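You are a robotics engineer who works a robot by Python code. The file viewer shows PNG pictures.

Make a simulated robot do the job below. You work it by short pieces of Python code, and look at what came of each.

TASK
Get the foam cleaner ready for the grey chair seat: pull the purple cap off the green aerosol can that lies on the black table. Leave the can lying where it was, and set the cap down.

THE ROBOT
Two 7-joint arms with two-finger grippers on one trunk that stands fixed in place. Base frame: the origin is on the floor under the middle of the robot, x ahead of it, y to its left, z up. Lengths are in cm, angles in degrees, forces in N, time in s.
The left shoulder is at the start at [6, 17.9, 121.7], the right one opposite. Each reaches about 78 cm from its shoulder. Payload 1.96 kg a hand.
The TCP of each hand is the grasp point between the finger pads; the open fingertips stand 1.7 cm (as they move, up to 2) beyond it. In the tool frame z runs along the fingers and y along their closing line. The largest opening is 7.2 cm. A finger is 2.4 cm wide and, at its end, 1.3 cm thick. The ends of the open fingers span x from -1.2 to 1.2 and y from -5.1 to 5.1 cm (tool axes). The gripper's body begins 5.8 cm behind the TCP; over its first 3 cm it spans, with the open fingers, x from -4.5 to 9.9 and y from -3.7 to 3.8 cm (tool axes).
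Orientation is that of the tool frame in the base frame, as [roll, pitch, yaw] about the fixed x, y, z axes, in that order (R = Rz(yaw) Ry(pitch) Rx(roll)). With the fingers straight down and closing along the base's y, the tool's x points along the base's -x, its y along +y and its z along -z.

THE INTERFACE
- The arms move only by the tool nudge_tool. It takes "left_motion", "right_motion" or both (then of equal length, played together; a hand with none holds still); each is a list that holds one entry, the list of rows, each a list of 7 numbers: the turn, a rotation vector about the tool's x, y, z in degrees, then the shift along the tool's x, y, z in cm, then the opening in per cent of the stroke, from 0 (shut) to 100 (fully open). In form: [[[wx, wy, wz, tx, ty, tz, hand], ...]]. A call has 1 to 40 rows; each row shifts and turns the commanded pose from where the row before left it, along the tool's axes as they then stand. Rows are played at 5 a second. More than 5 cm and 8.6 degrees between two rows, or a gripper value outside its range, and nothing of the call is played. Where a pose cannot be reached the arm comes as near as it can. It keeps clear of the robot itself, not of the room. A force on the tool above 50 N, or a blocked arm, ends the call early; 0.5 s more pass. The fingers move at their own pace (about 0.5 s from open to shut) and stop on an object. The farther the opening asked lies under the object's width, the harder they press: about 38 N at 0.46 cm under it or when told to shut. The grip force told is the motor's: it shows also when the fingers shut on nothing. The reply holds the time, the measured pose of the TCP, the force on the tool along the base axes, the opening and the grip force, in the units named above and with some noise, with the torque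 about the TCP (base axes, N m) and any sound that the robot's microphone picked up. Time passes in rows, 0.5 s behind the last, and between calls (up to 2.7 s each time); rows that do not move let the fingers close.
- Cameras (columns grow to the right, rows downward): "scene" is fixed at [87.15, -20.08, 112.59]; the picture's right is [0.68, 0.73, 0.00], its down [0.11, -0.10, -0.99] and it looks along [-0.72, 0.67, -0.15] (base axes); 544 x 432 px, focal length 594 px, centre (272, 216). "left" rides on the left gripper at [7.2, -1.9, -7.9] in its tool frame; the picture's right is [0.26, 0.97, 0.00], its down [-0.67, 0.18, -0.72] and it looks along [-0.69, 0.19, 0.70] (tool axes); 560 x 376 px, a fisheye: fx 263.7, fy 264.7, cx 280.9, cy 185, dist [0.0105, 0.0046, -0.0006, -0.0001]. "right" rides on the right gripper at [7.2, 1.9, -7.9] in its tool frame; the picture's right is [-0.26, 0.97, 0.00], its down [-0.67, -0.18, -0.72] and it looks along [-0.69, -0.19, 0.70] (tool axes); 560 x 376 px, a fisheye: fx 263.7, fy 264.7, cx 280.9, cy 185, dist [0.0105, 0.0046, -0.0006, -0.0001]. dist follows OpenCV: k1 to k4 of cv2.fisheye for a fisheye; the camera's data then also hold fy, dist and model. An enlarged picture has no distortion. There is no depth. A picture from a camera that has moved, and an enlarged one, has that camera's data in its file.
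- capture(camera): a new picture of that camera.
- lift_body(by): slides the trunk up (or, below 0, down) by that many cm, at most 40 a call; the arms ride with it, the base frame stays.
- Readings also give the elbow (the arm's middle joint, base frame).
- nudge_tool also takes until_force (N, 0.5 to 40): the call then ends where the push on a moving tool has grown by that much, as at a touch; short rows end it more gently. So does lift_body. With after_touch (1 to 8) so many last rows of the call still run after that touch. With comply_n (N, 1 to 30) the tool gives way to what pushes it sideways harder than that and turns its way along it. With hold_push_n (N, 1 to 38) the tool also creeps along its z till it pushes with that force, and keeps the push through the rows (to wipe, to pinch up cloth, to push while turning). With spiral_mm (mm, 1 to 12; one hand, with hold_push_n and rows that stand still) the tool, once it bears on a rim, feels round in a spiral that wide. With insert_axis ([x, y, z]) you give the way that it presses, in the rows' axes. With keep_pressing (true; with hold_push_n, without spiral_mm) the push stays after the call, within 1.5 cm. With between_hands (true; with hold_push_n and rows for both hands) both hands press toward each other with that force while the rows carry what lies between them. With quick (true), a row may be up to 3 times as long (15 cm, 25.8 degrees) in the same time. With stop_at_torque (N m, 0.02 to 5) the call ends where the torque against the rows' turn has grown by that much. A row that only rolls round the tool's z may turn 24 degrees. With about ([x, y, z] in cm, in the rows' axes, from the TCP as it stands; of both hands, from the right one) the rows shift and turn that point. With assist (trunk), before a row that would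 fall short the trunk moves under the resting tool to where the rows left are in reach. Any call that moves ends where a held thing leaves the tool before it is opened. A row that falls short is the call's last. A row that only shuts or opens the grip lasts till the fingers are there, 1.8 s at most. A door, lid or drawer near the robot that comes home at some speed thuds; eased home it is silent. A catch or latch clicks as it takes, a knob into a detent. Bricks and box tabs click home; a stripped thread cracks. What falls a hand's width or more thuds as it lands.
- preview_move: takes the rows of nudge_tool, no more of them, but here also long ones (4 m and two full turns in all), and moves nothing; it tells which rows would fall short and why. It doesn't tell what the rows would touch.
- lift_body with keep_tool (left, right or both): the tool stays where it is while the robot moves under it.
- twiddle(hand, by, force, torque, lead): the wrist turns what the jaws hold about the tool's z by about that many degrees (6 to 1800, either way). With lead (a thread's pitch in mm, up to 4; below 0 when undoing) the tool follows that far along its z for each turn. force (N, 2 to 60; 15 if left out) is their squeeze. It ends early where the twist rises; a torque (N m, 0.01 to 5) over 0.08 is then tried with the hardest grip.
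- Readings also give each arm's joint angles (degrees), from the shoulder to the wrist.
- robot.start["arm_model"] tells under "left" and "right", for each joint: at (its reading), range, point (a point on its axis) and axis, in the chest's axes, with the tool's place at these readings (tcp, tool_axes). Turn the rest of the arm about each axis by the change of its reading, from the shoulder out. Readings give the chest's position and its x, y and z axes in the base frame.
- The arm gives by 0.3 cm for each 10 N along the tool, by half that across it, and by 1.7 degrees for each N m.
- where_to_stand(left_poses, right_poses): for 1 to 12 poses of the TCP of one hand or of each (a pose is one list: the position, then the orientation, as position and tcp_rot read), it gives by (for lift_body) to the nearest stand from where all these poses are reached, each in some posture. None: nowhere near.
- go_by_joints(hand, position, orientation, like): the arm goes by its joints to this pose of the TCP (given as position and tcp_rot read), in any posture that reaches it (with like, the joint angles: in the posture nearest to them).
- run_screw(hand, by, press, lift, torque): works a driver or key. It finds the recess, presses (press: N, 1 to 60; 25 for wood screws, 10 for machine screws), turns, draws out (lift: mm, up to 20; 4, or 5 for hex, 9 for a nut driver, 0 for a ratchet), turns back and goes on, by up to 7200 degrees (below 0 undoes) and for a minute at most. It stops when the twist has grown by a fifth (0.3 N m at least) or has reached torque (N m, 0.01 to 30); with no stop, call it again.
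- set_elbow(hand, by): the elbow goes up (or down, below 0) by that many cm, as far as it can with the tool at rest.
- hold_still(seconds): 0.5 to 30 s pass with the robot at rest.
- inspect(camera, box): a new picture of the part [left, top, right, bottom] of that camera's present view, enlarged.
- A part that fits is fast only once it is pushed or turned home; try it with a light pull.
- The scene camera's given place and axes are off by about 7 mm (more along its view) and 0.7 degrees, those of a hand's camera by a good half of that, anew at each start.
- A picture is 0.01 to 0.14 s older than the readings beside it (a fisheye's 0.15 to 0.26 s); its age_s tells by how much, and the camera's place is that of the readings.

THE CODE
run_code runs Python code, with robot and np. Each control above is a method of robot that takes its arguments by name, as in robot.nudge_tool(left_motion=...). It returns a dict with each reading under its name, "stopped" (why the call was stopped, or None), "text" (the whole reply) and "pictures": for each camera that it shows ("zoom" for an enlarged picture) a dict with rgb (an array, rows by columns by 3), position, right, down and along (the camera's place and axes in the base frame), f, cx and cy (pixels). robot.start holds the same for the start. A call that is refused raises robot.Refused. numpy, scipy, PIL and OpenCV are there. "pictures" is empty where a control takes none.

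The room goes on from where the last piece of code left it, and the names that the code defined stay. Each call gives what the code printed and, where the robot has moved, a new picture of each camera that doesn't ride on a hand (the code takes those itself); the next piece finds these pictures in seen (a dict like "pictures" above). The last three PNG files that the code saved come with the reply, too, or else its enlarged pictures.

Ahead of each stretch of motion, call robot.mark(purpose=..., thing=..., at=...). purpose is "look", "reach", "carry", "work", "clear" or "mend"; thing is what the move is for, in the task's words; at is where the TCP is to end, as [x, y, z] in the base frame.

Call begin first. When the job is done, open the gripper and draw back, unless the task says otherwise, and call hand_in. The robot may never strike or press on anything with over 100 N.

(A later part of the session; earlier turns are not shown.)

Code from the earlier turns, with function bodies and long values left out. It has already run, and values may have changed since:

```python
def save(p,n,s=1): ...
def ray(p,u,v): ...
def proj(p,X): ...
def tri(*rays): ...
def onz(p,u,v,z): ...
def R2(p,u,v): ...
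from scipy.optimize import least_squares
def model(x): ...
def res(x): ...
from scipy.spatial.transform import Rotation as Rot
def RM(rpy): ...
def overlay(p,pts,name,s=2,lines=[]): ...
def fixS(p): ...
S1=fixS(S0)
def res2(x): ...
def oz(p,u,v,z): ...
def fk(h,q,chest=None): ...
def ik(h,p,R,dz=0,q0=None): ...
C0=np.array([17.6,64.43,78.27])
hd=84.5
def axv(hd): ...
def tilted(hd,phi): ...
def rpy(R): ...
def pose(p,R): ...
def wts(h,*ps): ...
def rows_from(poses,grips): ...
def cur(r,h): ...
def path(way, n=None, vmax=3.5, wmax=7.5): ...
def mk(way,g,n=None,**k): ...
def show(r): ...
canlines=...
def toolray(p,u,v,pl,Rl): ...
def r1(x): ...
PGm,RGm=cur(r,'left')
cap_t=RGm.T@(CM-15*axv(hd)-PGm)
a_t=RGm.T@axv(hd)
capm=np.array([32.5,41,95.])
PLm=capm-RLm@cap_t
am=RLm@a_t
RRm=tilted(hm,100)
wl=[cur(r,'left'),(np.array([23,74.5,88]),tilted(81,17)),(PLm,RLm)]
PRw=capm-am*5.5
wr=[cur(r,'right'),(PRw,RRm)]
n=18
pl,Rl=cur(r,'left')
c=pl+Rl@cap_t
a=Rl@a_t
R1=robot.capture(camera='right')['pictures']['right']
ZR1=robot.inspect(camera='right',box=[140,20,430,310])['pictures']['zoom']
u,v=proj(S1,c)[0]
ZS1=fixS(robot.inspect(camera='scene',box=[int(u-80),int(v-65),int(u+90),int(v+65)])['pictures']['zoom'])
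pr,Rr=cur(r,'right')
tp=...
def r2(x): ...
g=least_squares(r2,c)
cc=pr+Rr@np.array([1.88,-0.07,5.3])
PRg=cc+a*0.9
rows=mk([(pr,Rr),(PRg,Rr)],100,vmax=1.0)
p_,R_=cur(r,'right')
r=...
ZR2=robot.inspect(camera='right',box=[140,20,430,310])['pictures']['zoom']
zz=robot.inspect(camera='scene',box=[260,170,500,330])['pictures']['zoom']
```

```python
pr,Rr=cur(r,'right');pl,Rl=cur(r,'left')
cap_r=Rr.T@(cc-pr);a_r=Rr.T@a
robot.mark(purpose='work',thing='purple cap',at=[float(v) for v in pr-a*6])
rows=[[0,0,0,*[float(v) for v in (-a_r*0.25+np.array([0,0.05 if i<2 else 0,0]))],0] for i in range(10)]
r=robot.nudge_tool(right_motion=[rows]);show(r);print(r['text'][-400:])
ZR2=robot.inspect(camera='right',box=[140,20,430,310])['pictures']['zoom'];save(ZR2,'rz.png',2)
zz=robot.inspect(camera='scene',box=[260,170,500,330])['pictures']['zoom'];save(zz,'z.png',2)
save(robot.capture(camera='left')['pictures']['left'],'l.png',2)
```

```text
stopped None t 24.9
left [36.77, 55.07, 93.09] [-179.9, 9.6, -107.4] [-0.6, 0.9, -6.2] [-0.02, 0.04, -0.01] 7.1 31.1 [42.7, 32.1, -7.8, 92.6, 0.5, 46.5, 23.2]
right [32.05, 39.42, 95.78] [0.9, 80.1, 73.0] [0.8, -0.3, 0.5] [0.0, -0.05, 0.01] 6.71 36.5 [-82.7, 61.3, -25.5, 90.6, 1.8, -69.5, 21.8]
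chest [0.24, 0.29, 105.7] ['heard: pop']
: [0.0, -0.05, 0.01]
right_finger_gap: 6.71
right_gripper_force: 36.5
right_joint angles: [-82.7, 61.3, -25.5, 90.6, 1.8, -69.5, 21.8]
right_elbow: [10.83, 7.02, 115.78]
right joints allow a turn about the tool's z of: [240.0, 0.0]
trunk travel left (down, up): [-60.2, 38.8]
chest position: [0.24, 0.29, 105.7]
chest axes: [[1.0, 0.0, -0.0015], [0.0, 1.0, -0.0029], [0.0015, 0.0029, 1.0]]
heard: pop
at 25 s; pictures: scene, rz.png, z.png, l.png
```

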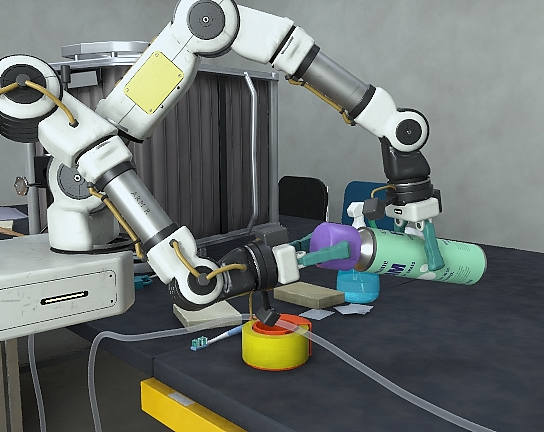

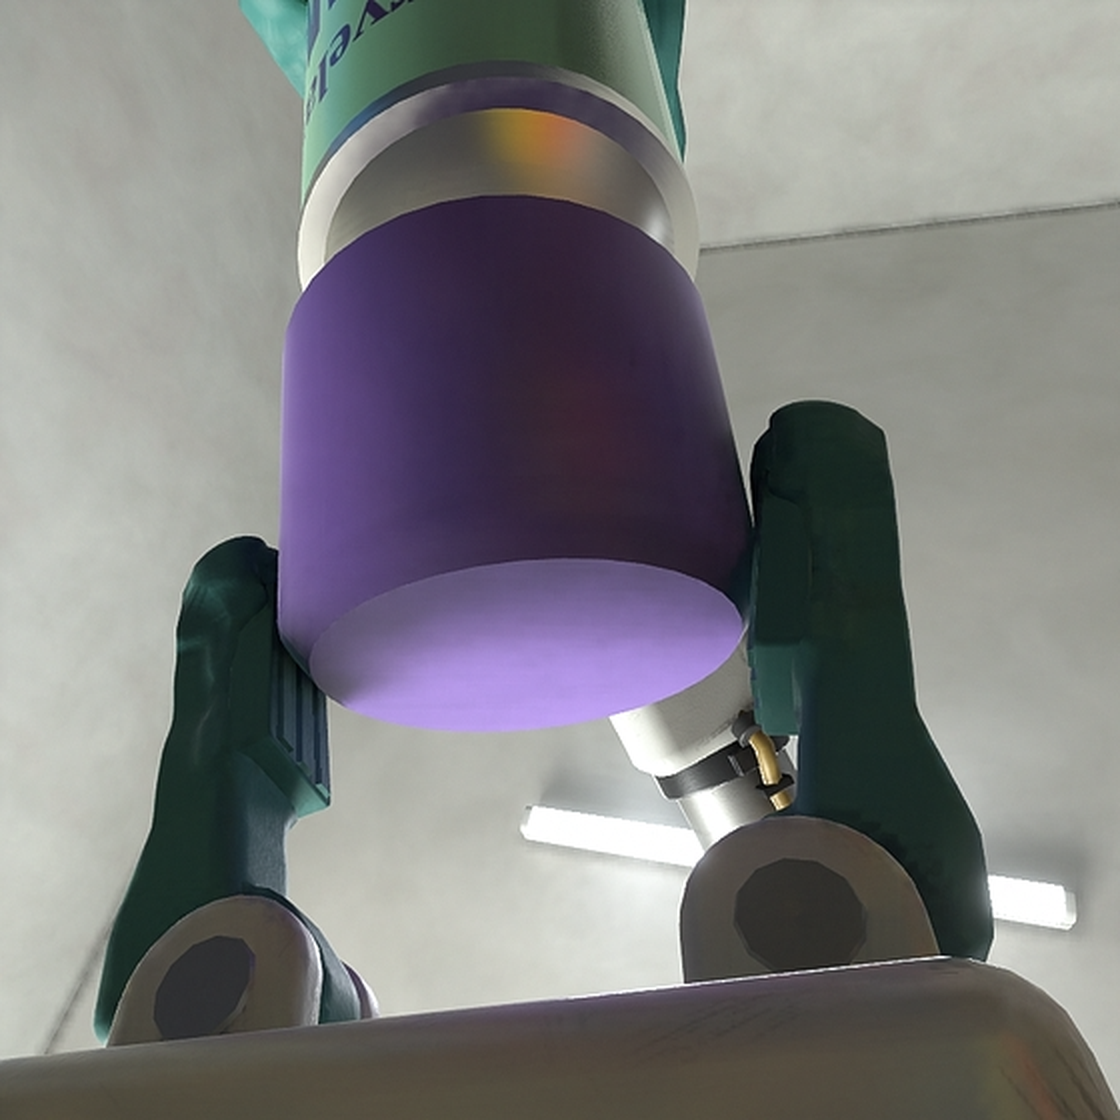

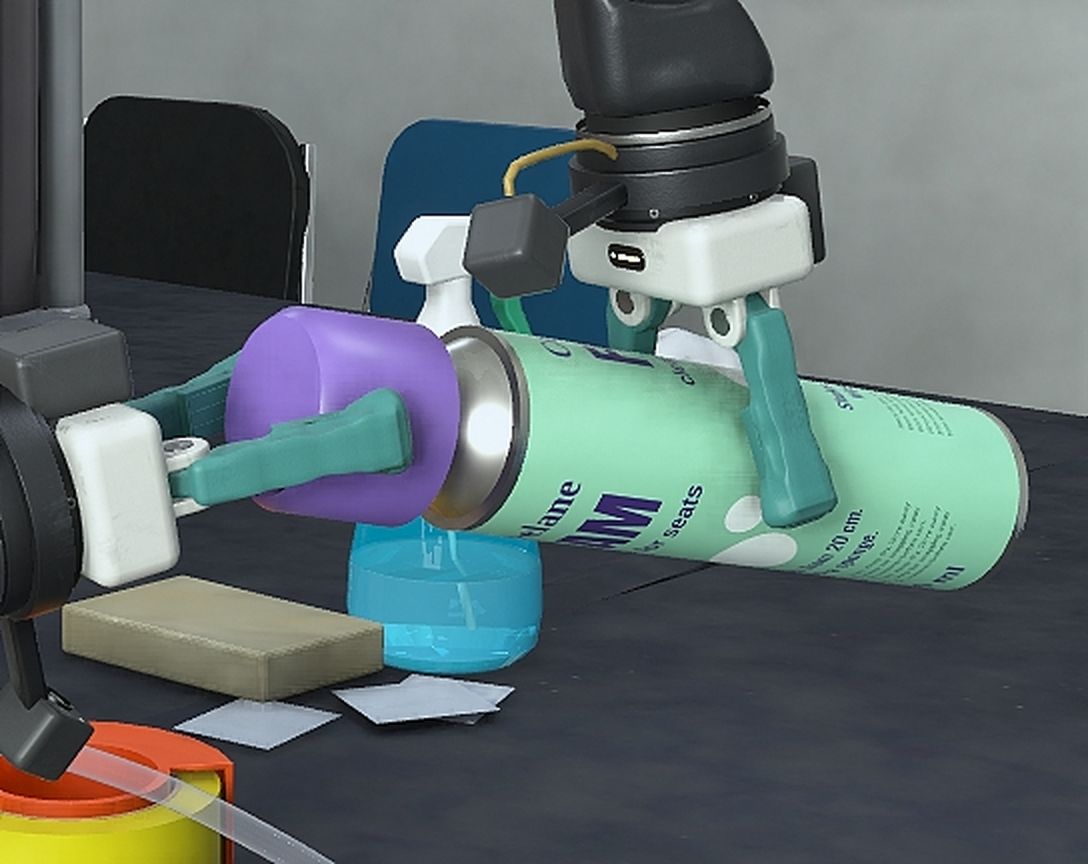

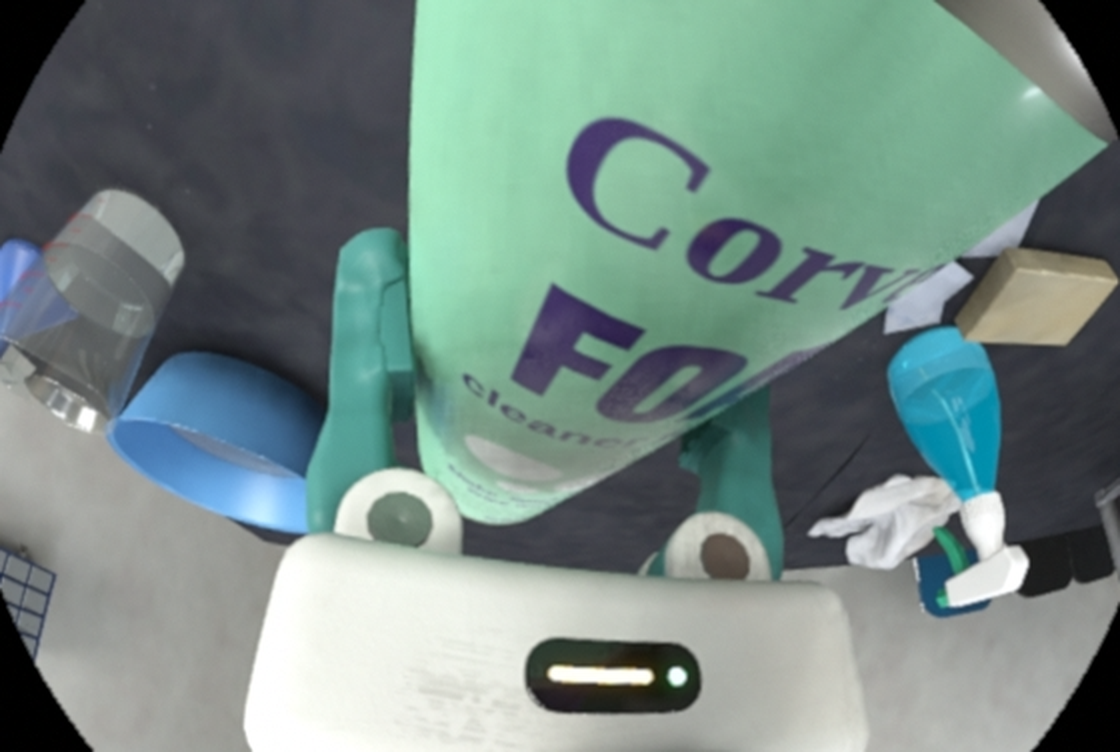

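```python
pr,Rr=cur(r,'right');pl,Rl=cur(r,'left')
RP=tilted(84.5,21.3);PLa=PGm+np.array([0.1,0,1.3])
Rs=tilted(68,20.5);w=Rs@a_r;ax=np.cross(w,[0,0,-1.]);Rs=Rot.from_rotvec(ax).as_matrix()@Rs
capset=np.array([31.2,35.8,74.9+4.66]);PRs=capset-Rs@cap_r;PRa=PRs+[0,0,1.5]
print(Rs@a_r,PRs,rpy(Rs))
wl=[(pl,Rl),(pl+a*4.5,Rl),(np.array([26,73,88.3]),tilted(80,17)),(np.array([20,78.3,83.2]),tilted(84,20.8)),(PLa,RP)]
wr=[(pr,Rr),(pr-a*2.5,Rr),(np.array([31.3,35.8,89.5]),tilted(70,52)),(PRa,Rs)]
n=22
Lp=path(wl,n);
Rp=path(wr[:2],4)[:-1]+path(wr[1:],n-4)
for (p1,R1_),(p2,R2_) in zip(Lp,Rp):
    print(p1.round(1),p2.round(1),'nozzle-capmouth',((p1+R1_@(cap_t+a_t*.3))-(p2+R2_@(cap_r+a_r*4.66))).round(1),'cam',(p2+R2_@np.array([10.7,2.5,-9.3])).round(1))
rl=rows_from(Lp,[0]*n);rr=rows_from(Rp,[0]*n)
print(np.abs(np.linalg.norm(np.array(rr)[:,:3],axis=1)).max())
print(robot.preview_move(left_motion=[rl+mk([(PLa,RP),(PLa-[0,0,2],RP)],0,2)],right_motion=[rr+mk([(PRa,Rs),(PRa-[0,0,2.3],Rs)],0,2)])['text'])
Lx=robot.capture(camera='left')['pictures']['left']
print('bowl',[oz(Lx,*q,75) for q in [(180,355),(250,362),(320,405)]],'jug',oz(Lx,150,200,75))
```

```text
[-5.58738246e-08  7.27550413e-09 -1.00000000e+00] [31.3860631  35.85003773 78.83942328] [-179.5873309    20.59999497 -111.85514239]
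[36.8 55.1 93.1] [32.  39.4 95.8] nozzle-capmouth [-0.4 -1.7  0.1] cam [27.4 33.2 83.6]
[37.  55.6 93. ] [31.9 39.  95.9] nozzle-capmouth [-0.  -0.8 -0.1] cam [27.3 32.8 83.7]
[37.4 56.8 92.8] [31.7 38.2 96. ] nozzle-capmouth [ 0.7  1.2 -0.4] cam [27.  32.1 83.9]
[38.  58.5 92.4] [31.4 37.5 96.2] nozzle-capmouth [ 1.4  3.6 -0.9] cam [26.8 31.3 84. ]
[38.1 60.1 92.1] [31.3 37.1 96.2] nozzle-capmouth [ 1.8  5.6 -1.4] cam [26.7 30.9 84.1]
[37.9 61.6 91.8] [31.3 37.  96.1] nozzle-capmouth [ 1.7  7.1 -1.6] cam [26.5 30.5 84.2]
[37.2 63.1 91.5] [31.3 36.9 95.8] nozzle-capmouth [ 1.3  8.7 -1.6] cam [26.3 29.8 84.3]
[36.3 64.5 91.2] [31.3 36.7 95.3] nozzle-capmouth [ 0.5 10.3 -1.2] cam [26.  28.7 84.6]
[35.2 65.8 90.9] [31.3 36.6 94.8] nozzle-capmouth [-0.4 11.9 -0.9] cam [25.6 27.7 84.9]
[33.8 67.1 90.5] [31.3 36.4 94.2] nozzle-capmouth [-1.6 13.4 -0.5] cam [25.3 26.8 85.3]
[32.3 68.3 90.2] [31.3 36.3 93.6] nozzle-capmouth [-2.9 15.  -0.2] cam [25.1 26.  85.6]
[30.7 69.5 89.8] [31.3 36.1 92.9] nozzle-capmouth [-4.2 16.5  0.2] cam [24.8 25.3 86. ]
[29.  70.7 89.3] [31.3 36.  92.1] nozzle-capmouth [-5.6 18.   0.6] cam [24.6 24.7 86.3]
[27.4 71.9 88.8] [31.3 35.9 91.2] nozzle-capmouth [-7.  19.5  1. ] cam [24.4 24.2 86.6]
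[25.8 73.2 88.2] [31.3 35.8 90.2] nozzle-capmouth [-8.3 21.   1.4] cam [24.3 23.8 86.7]
[24.4 74.4 87.6] [31.3 35.8 89.1] nozzle-capmouth [-9.5 22.5  1.9] cam [24.1 23.5 86.8]
[23.  75.5 86.8] [31.3 35.8 87.8] nozzle-capmouth [-10.6  24.    2.3] cam [24.  23.4 86.8]
[21.9 76.6 85.9] [31.3 35.8 86.5] nozzle-capmouth [-11.4  25.3   2.7] cam [24.  23.4 86.6]
[20.9 77.5 84.8] [31.3 35.8 85. ] nozzle-capmouth [-12.1  26.5   3. ] cam [23.9 23.5 86.4]
[20.1 78.2 83.4] [31.4 35.8 83.5] nozzle-capmouth [-12.7  27.5   3. ] cam [23.9 23.7 86.1]
[19.5 78.7 81.8] [31.4 35.8 81.9] nozzle-capmouth [-13.1  28.3   3. ] cam [24.  24.  85.7]
[19.2 79.  80.7] [31.4 35.8 80.9] nozzle-capmouth [-13.3  28.7   2.8] cam [24.  24.3 85.4]
[19.  79.1 80.1] [31.4 35.9 80.3] nozzle-capmouth [-13.4  29.    2.7] cam [24.1 24.5 85.3]
4.963165695976389
every row is in reach
bowl [array([77.2, 79.5, 75. ]), array([68.3, 80.6, 75. ]), array([63.7, 88. , 75. ])] jug [66.9 61.3 75. ]
at 25 s; pictures: scene
```

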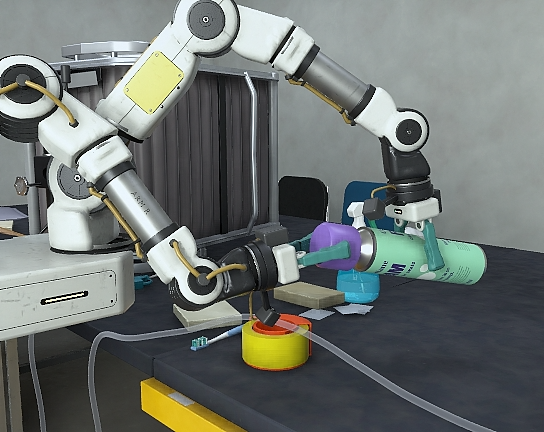

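```python
robot.mark(purpose='carry',thing='green aerosol can and purple cap',at=[float(v) for v in PGm])
r=robot.nudge_tool(left_motion=[rl],right_motion=[rr]);show(r)
zz=robot.inspect(camera='scene',box=[320,230,480,350])['pictures']['zoom'];save(zz,'z.png',2)
zz=robot.inspect(camera='scene',box=[220,280,400,420])['pictures']['zoom'];save(zz,'z2.png',2)
save(robot.capture(camera='right')['pictures']['right'],'r.png',2)
```

```text
stopped None t 29.8
left [18.86, 79.02, 80.11] [-179.9, 21.6, -95.7] [-0.3, -0.1, -4.9] [0.02, -0.02, 0.01] 7.1 31.0 [73.5, 71.6, -8.6, 49.5, 7.7, 37.8, 4.4]
right [31.2, 35.85, 80.27] [-179.4, 20.8, -111.9] [0.1, -0.3, 0.8] [0.0, 0.01, 0.03] 6.68 36.0 [-43.1, 70.1, 38.7, 65.4, -54.3, 38.6, 24.2]
chest [0.06, 0.54, 105.65] []
at 30 s; pictures: scene, z.png, z2.png, r.png
```

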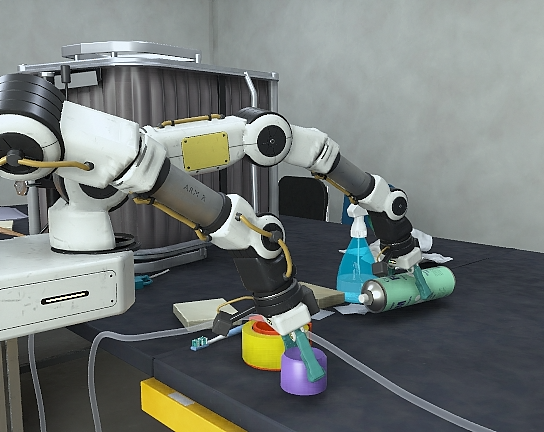

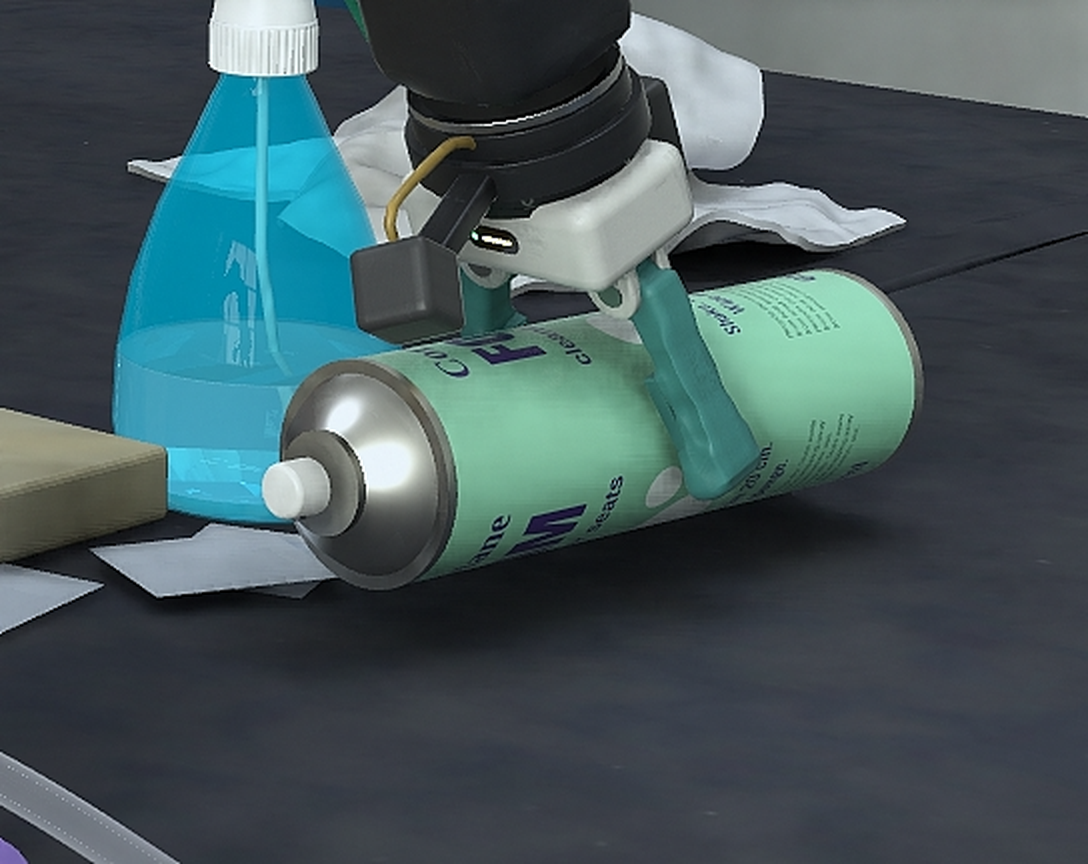

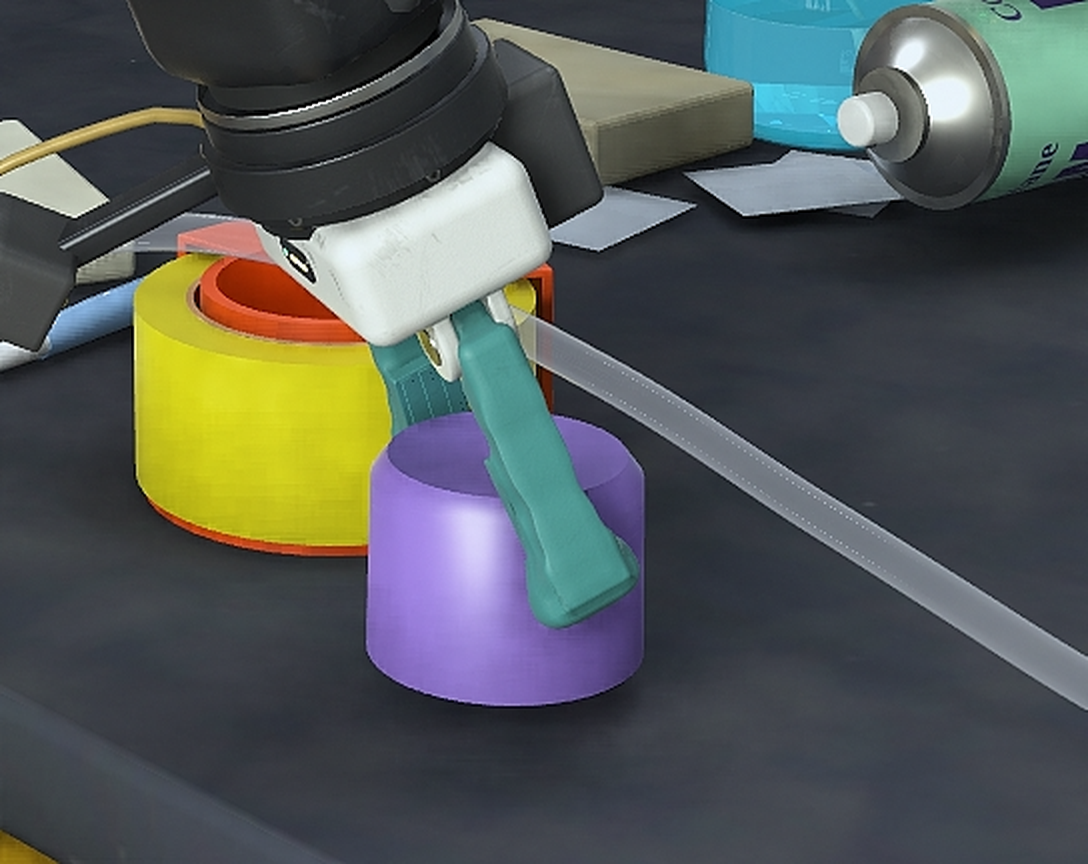

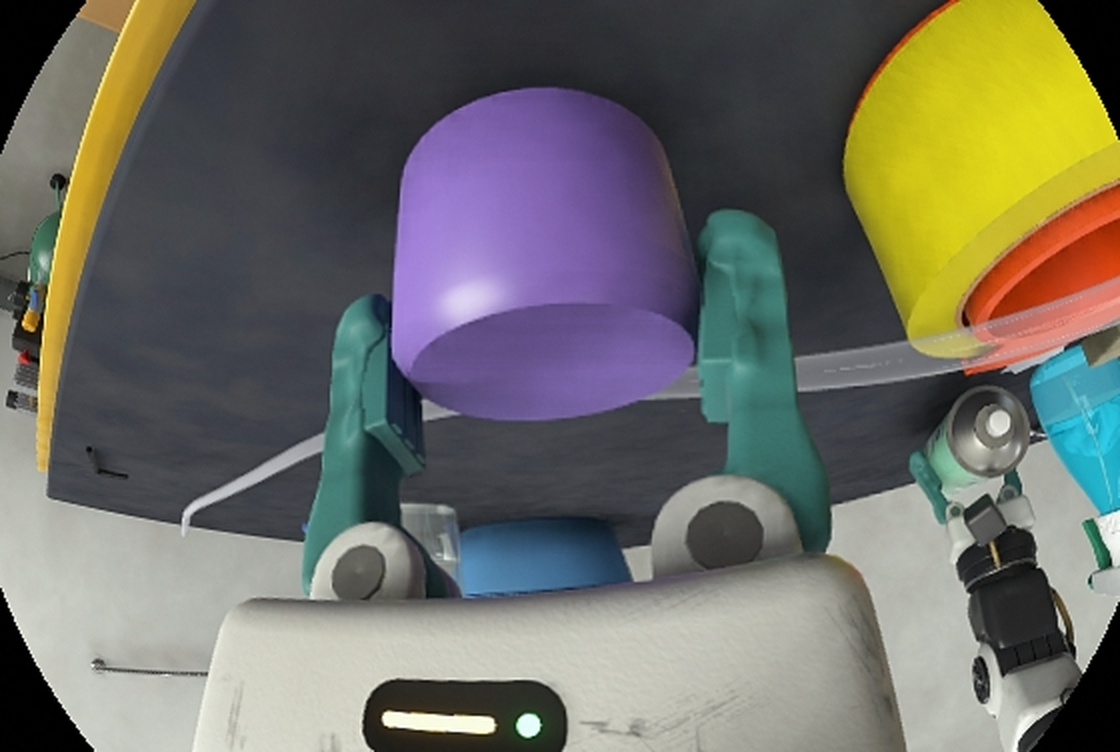

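```python
pl,Rl=cur(r,'left')
robot.mark(purpose='carry',thing='green aerosol can',at=[float(v) for v in PGm])
Rn=Rl@Rot.from_rotvec([0,-0.9,0],degrees=True).as_matrix();print(rpy(Rn))
ps=[(pl,Rl)]+[(pl+np.array([0.08,0,-d]),Rn) for d in (0.4,0.75,1.0,1.15,1.27,1.39,1.5,1.6)]
r=robot.nudge_tool(left_motion=[rows_from(ps,[0]*8)],until_force=5);show(r)
pr,Rr=cur(r,'right')
robot.mark(purpose='carry',thing='purple cap',at=[float(v) for v in PRs])
ps=[(pr,Rr)]+[(pr+np.array([0,0,-d]),Rr) for d in (0.4,0.75,1.0,1.15,1.3,1.45,1.6,1.75,1.9,2.05)]
r=robot.nudge_tool(right_motion=[rows_from(ps,[0]*10)],until_force=3.5);show(r)
zz=robot.inspect(camera='scene',box=[320,230,480,350])['pictures']['zoom'];save(zz,'z.png',2)
zz=robot.inspect(camera='scene',box=[220,280,400,420])['pictures']['zoom'];save(zz,'z2.png',2)
```

```text
[-179.89936172   22.49999862  -95.69829985]
stopped stopped in row 8 (left hand): the force on the tool changed by as much as was asked; the commanded pose now lies on the row's line, as far along as the tool got t 32.3
left [19.04, 78.99, 78.75] [179.8, 22.4, -95.5] [-0.9, 1.0, -4.6] [0.12, 0.02, 0.0] 7.1 30.4 [73.1, 73.1, -8.9, 49.5, 7.7, 35.4, 5.0]
right [31.16, 35.84, 80.27] [-179.5, 20.8, -111.9] [0.5, 0.8, -0.2] [0.02, 0.01, 0.01] 6.68 35.8 [-43.1, 70.2, 38.7, 65.4, -54.3, 38.6, 24.2]
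chest [0.05, 0.52, 105.64] []
stopped stopped in row 7 (right hand): the force on the tool changed by as much as was asked; the commanded pose now lies on the row's line, as far along as the tool got t 34.3
left [19.08, 78.96, 78.75] [179.8, 22.4, -95.5] [-0.4, -0.7, -3.7] [0.1, -0.02, -0.02] 7.1 30.4 [73.0, 73.1, -9.0, 49.6, 7.7, 35.3, 5.1]
right [31.27, 35.77, 78.92] [-179.5, 20.8, -111.9] [0.1, -0.4, 1.0] [0.04, 0.01, -0.04] 6.68 35.6 [-43.7, 71.5, 37.8, 64.8, -54.6, 37.5, 24.5]
chest [0.06, 0.51, 105.65] []
at 34 s; pictures: scene, z.png, z2.png
```

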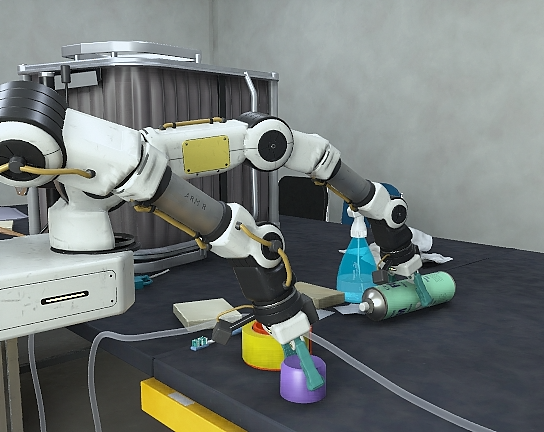

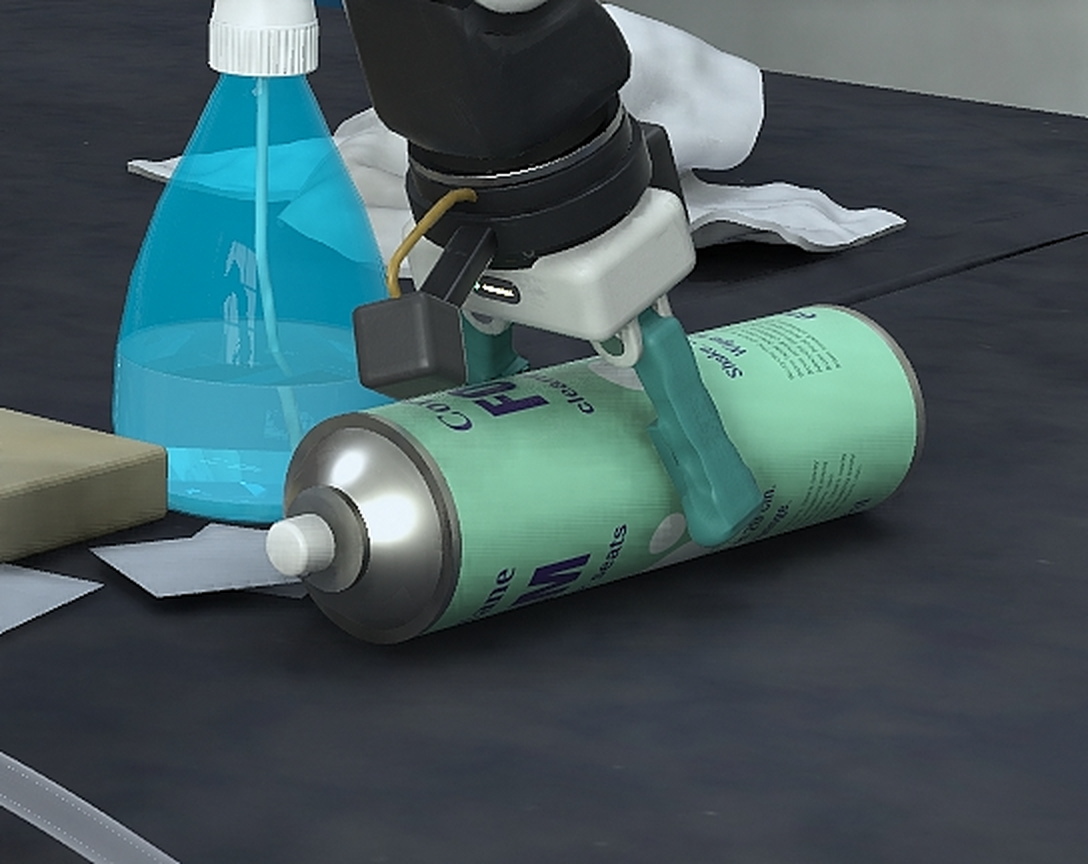

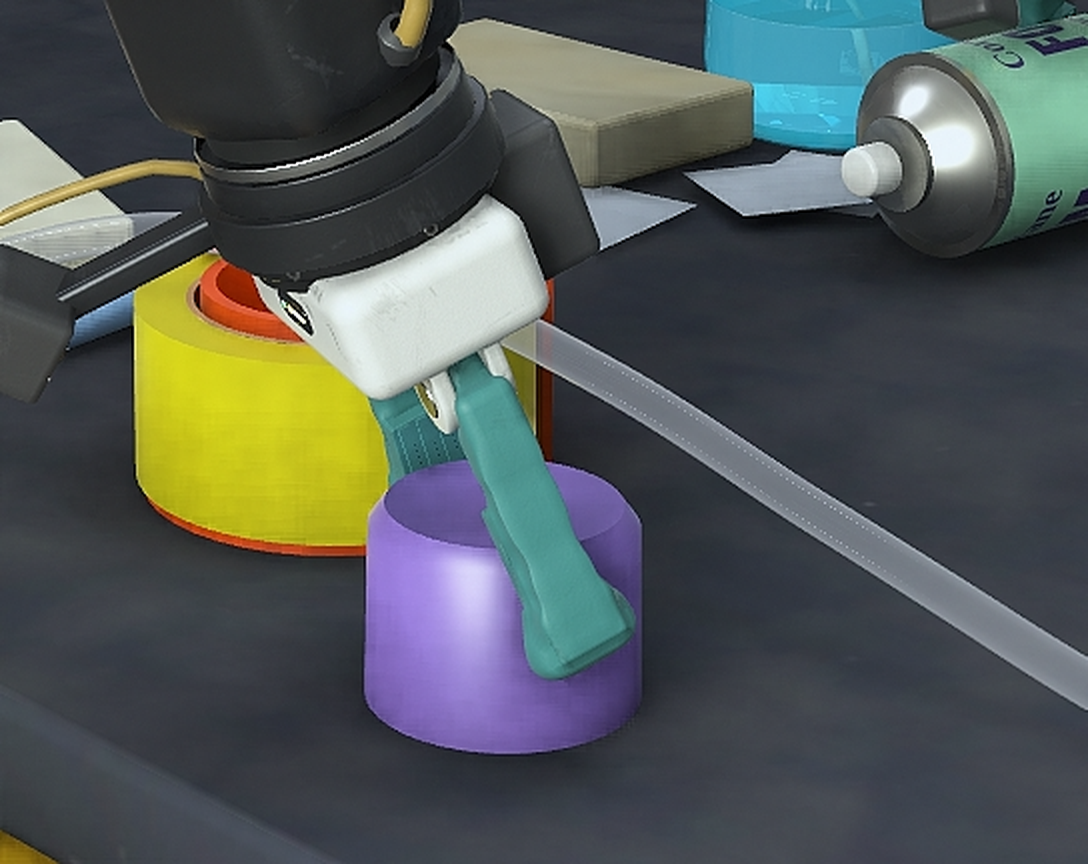

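```python
pl,Rl=cur(r,'left')
robot.mark(purpose='clear',thing='green aerosol can and purple cap',at=[float(v) for v in pl-Rl[:,2]*11])
rows=[[0,0,0,0,0,-d,100] for d in (0,0,0,0,0.2,0.4,0.8,1.5,2.3,2.6,2.1,1.1)]
pv=robot.preview_move(left_motion=[rows],right_motion=[rows])['text'];print(pv)
if 'every row' in pv:
    r=robot.nudge_tool(left_motion=[rows],right_motion=[rows]);show(r)
ZE=robot.inspect(camera='scene',box=[320,230,480,350])['pictures']['zoom'];save(ZE,'z.png',2)
overlay(robot.capture(camera='left')['pictures']['left'],[],'l.png',lines=canlines(C0,axv(hd)))
save(robot.capture(camera='right')['pictures']['right'],'r.png',2)
```

```text
every row is in reach
stopped None t 37.7
left [18.6, 74.72, 89.09] [179.7, 22.4, -95.5] [0.4, 0.5, 0.7] [0.0, 0.02, 0.01] 7.17 0.0 [70.0, 49.5, -10.2, 73.7, 7.0, 35.1, 4.4]
right [29.54, 32.23, 89.43] [-179.5, 20.8, -111.9] [-0.2, -0.2, -0.1] [-0.02, -0.02, 0.01] 7.21 0.1 [-35.7, 51.9, 42.7, 82.9, -48.8, 40.7, 25.6]
chest [0.03, 0.32, 105.65] []
at 38 s; pictures: scene, z.png, l.png, r.png
```

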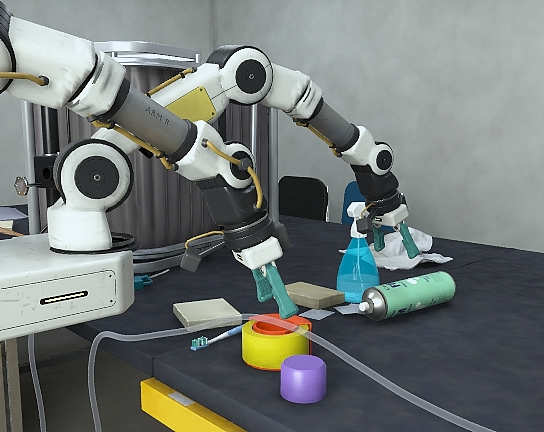

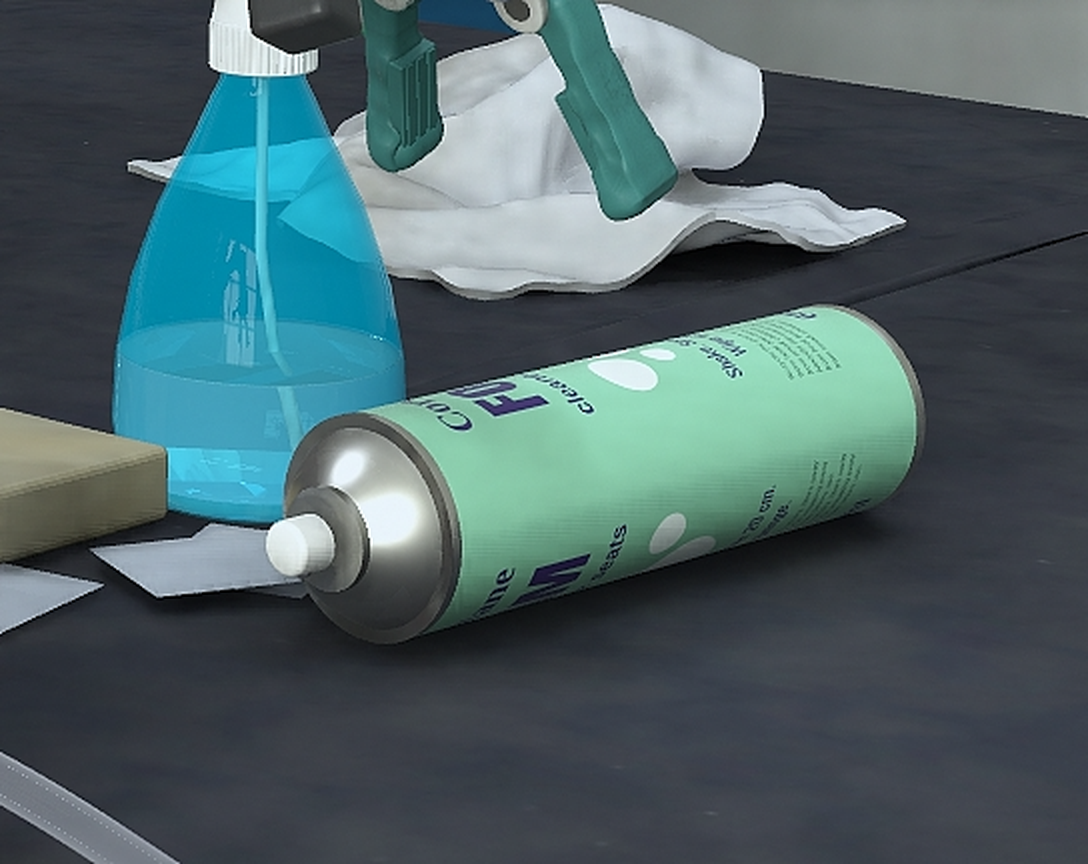

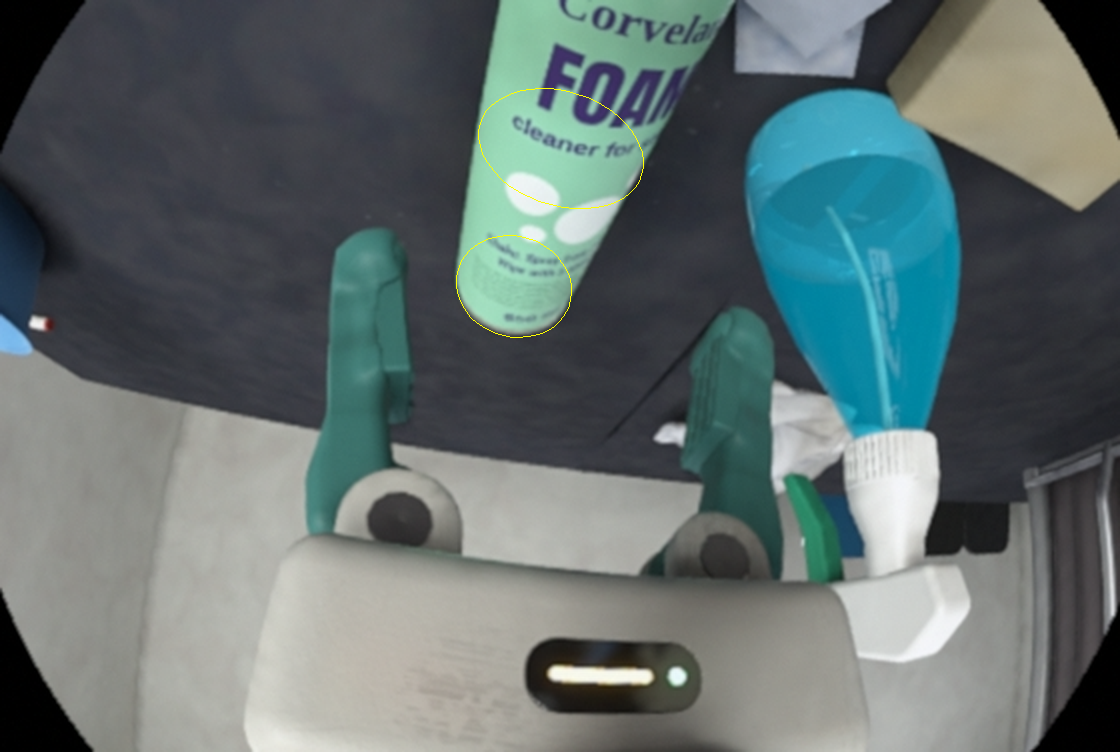

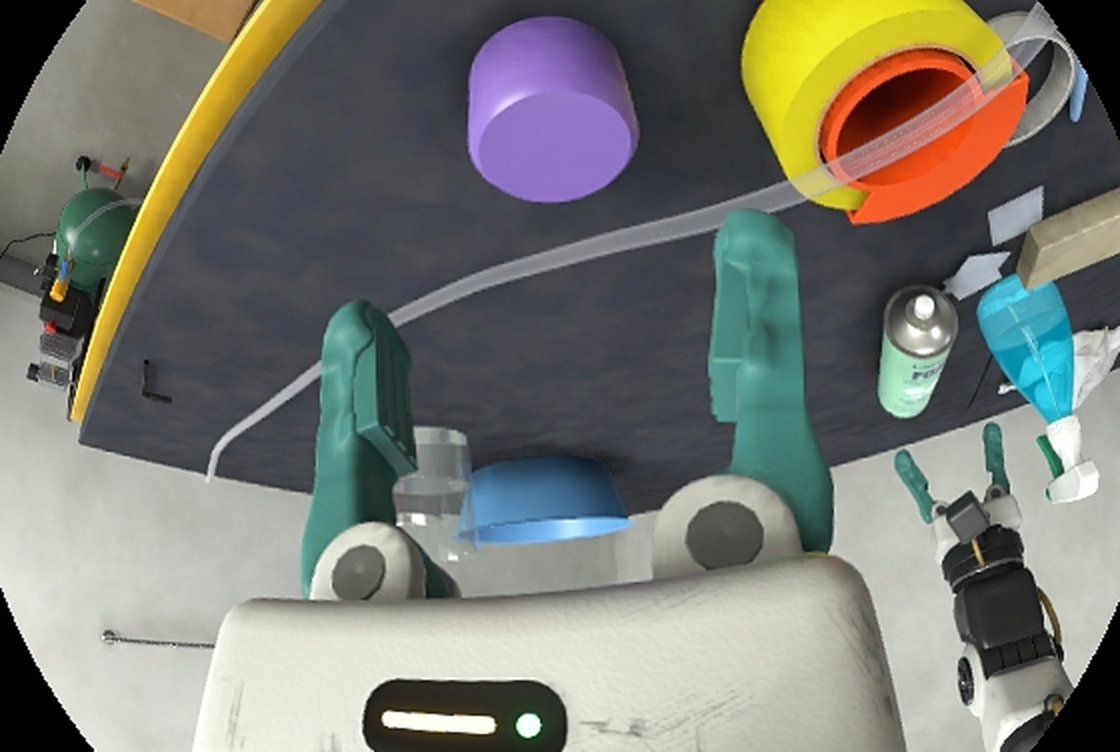

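Request:
hand_in()

```text
Handed in.
```

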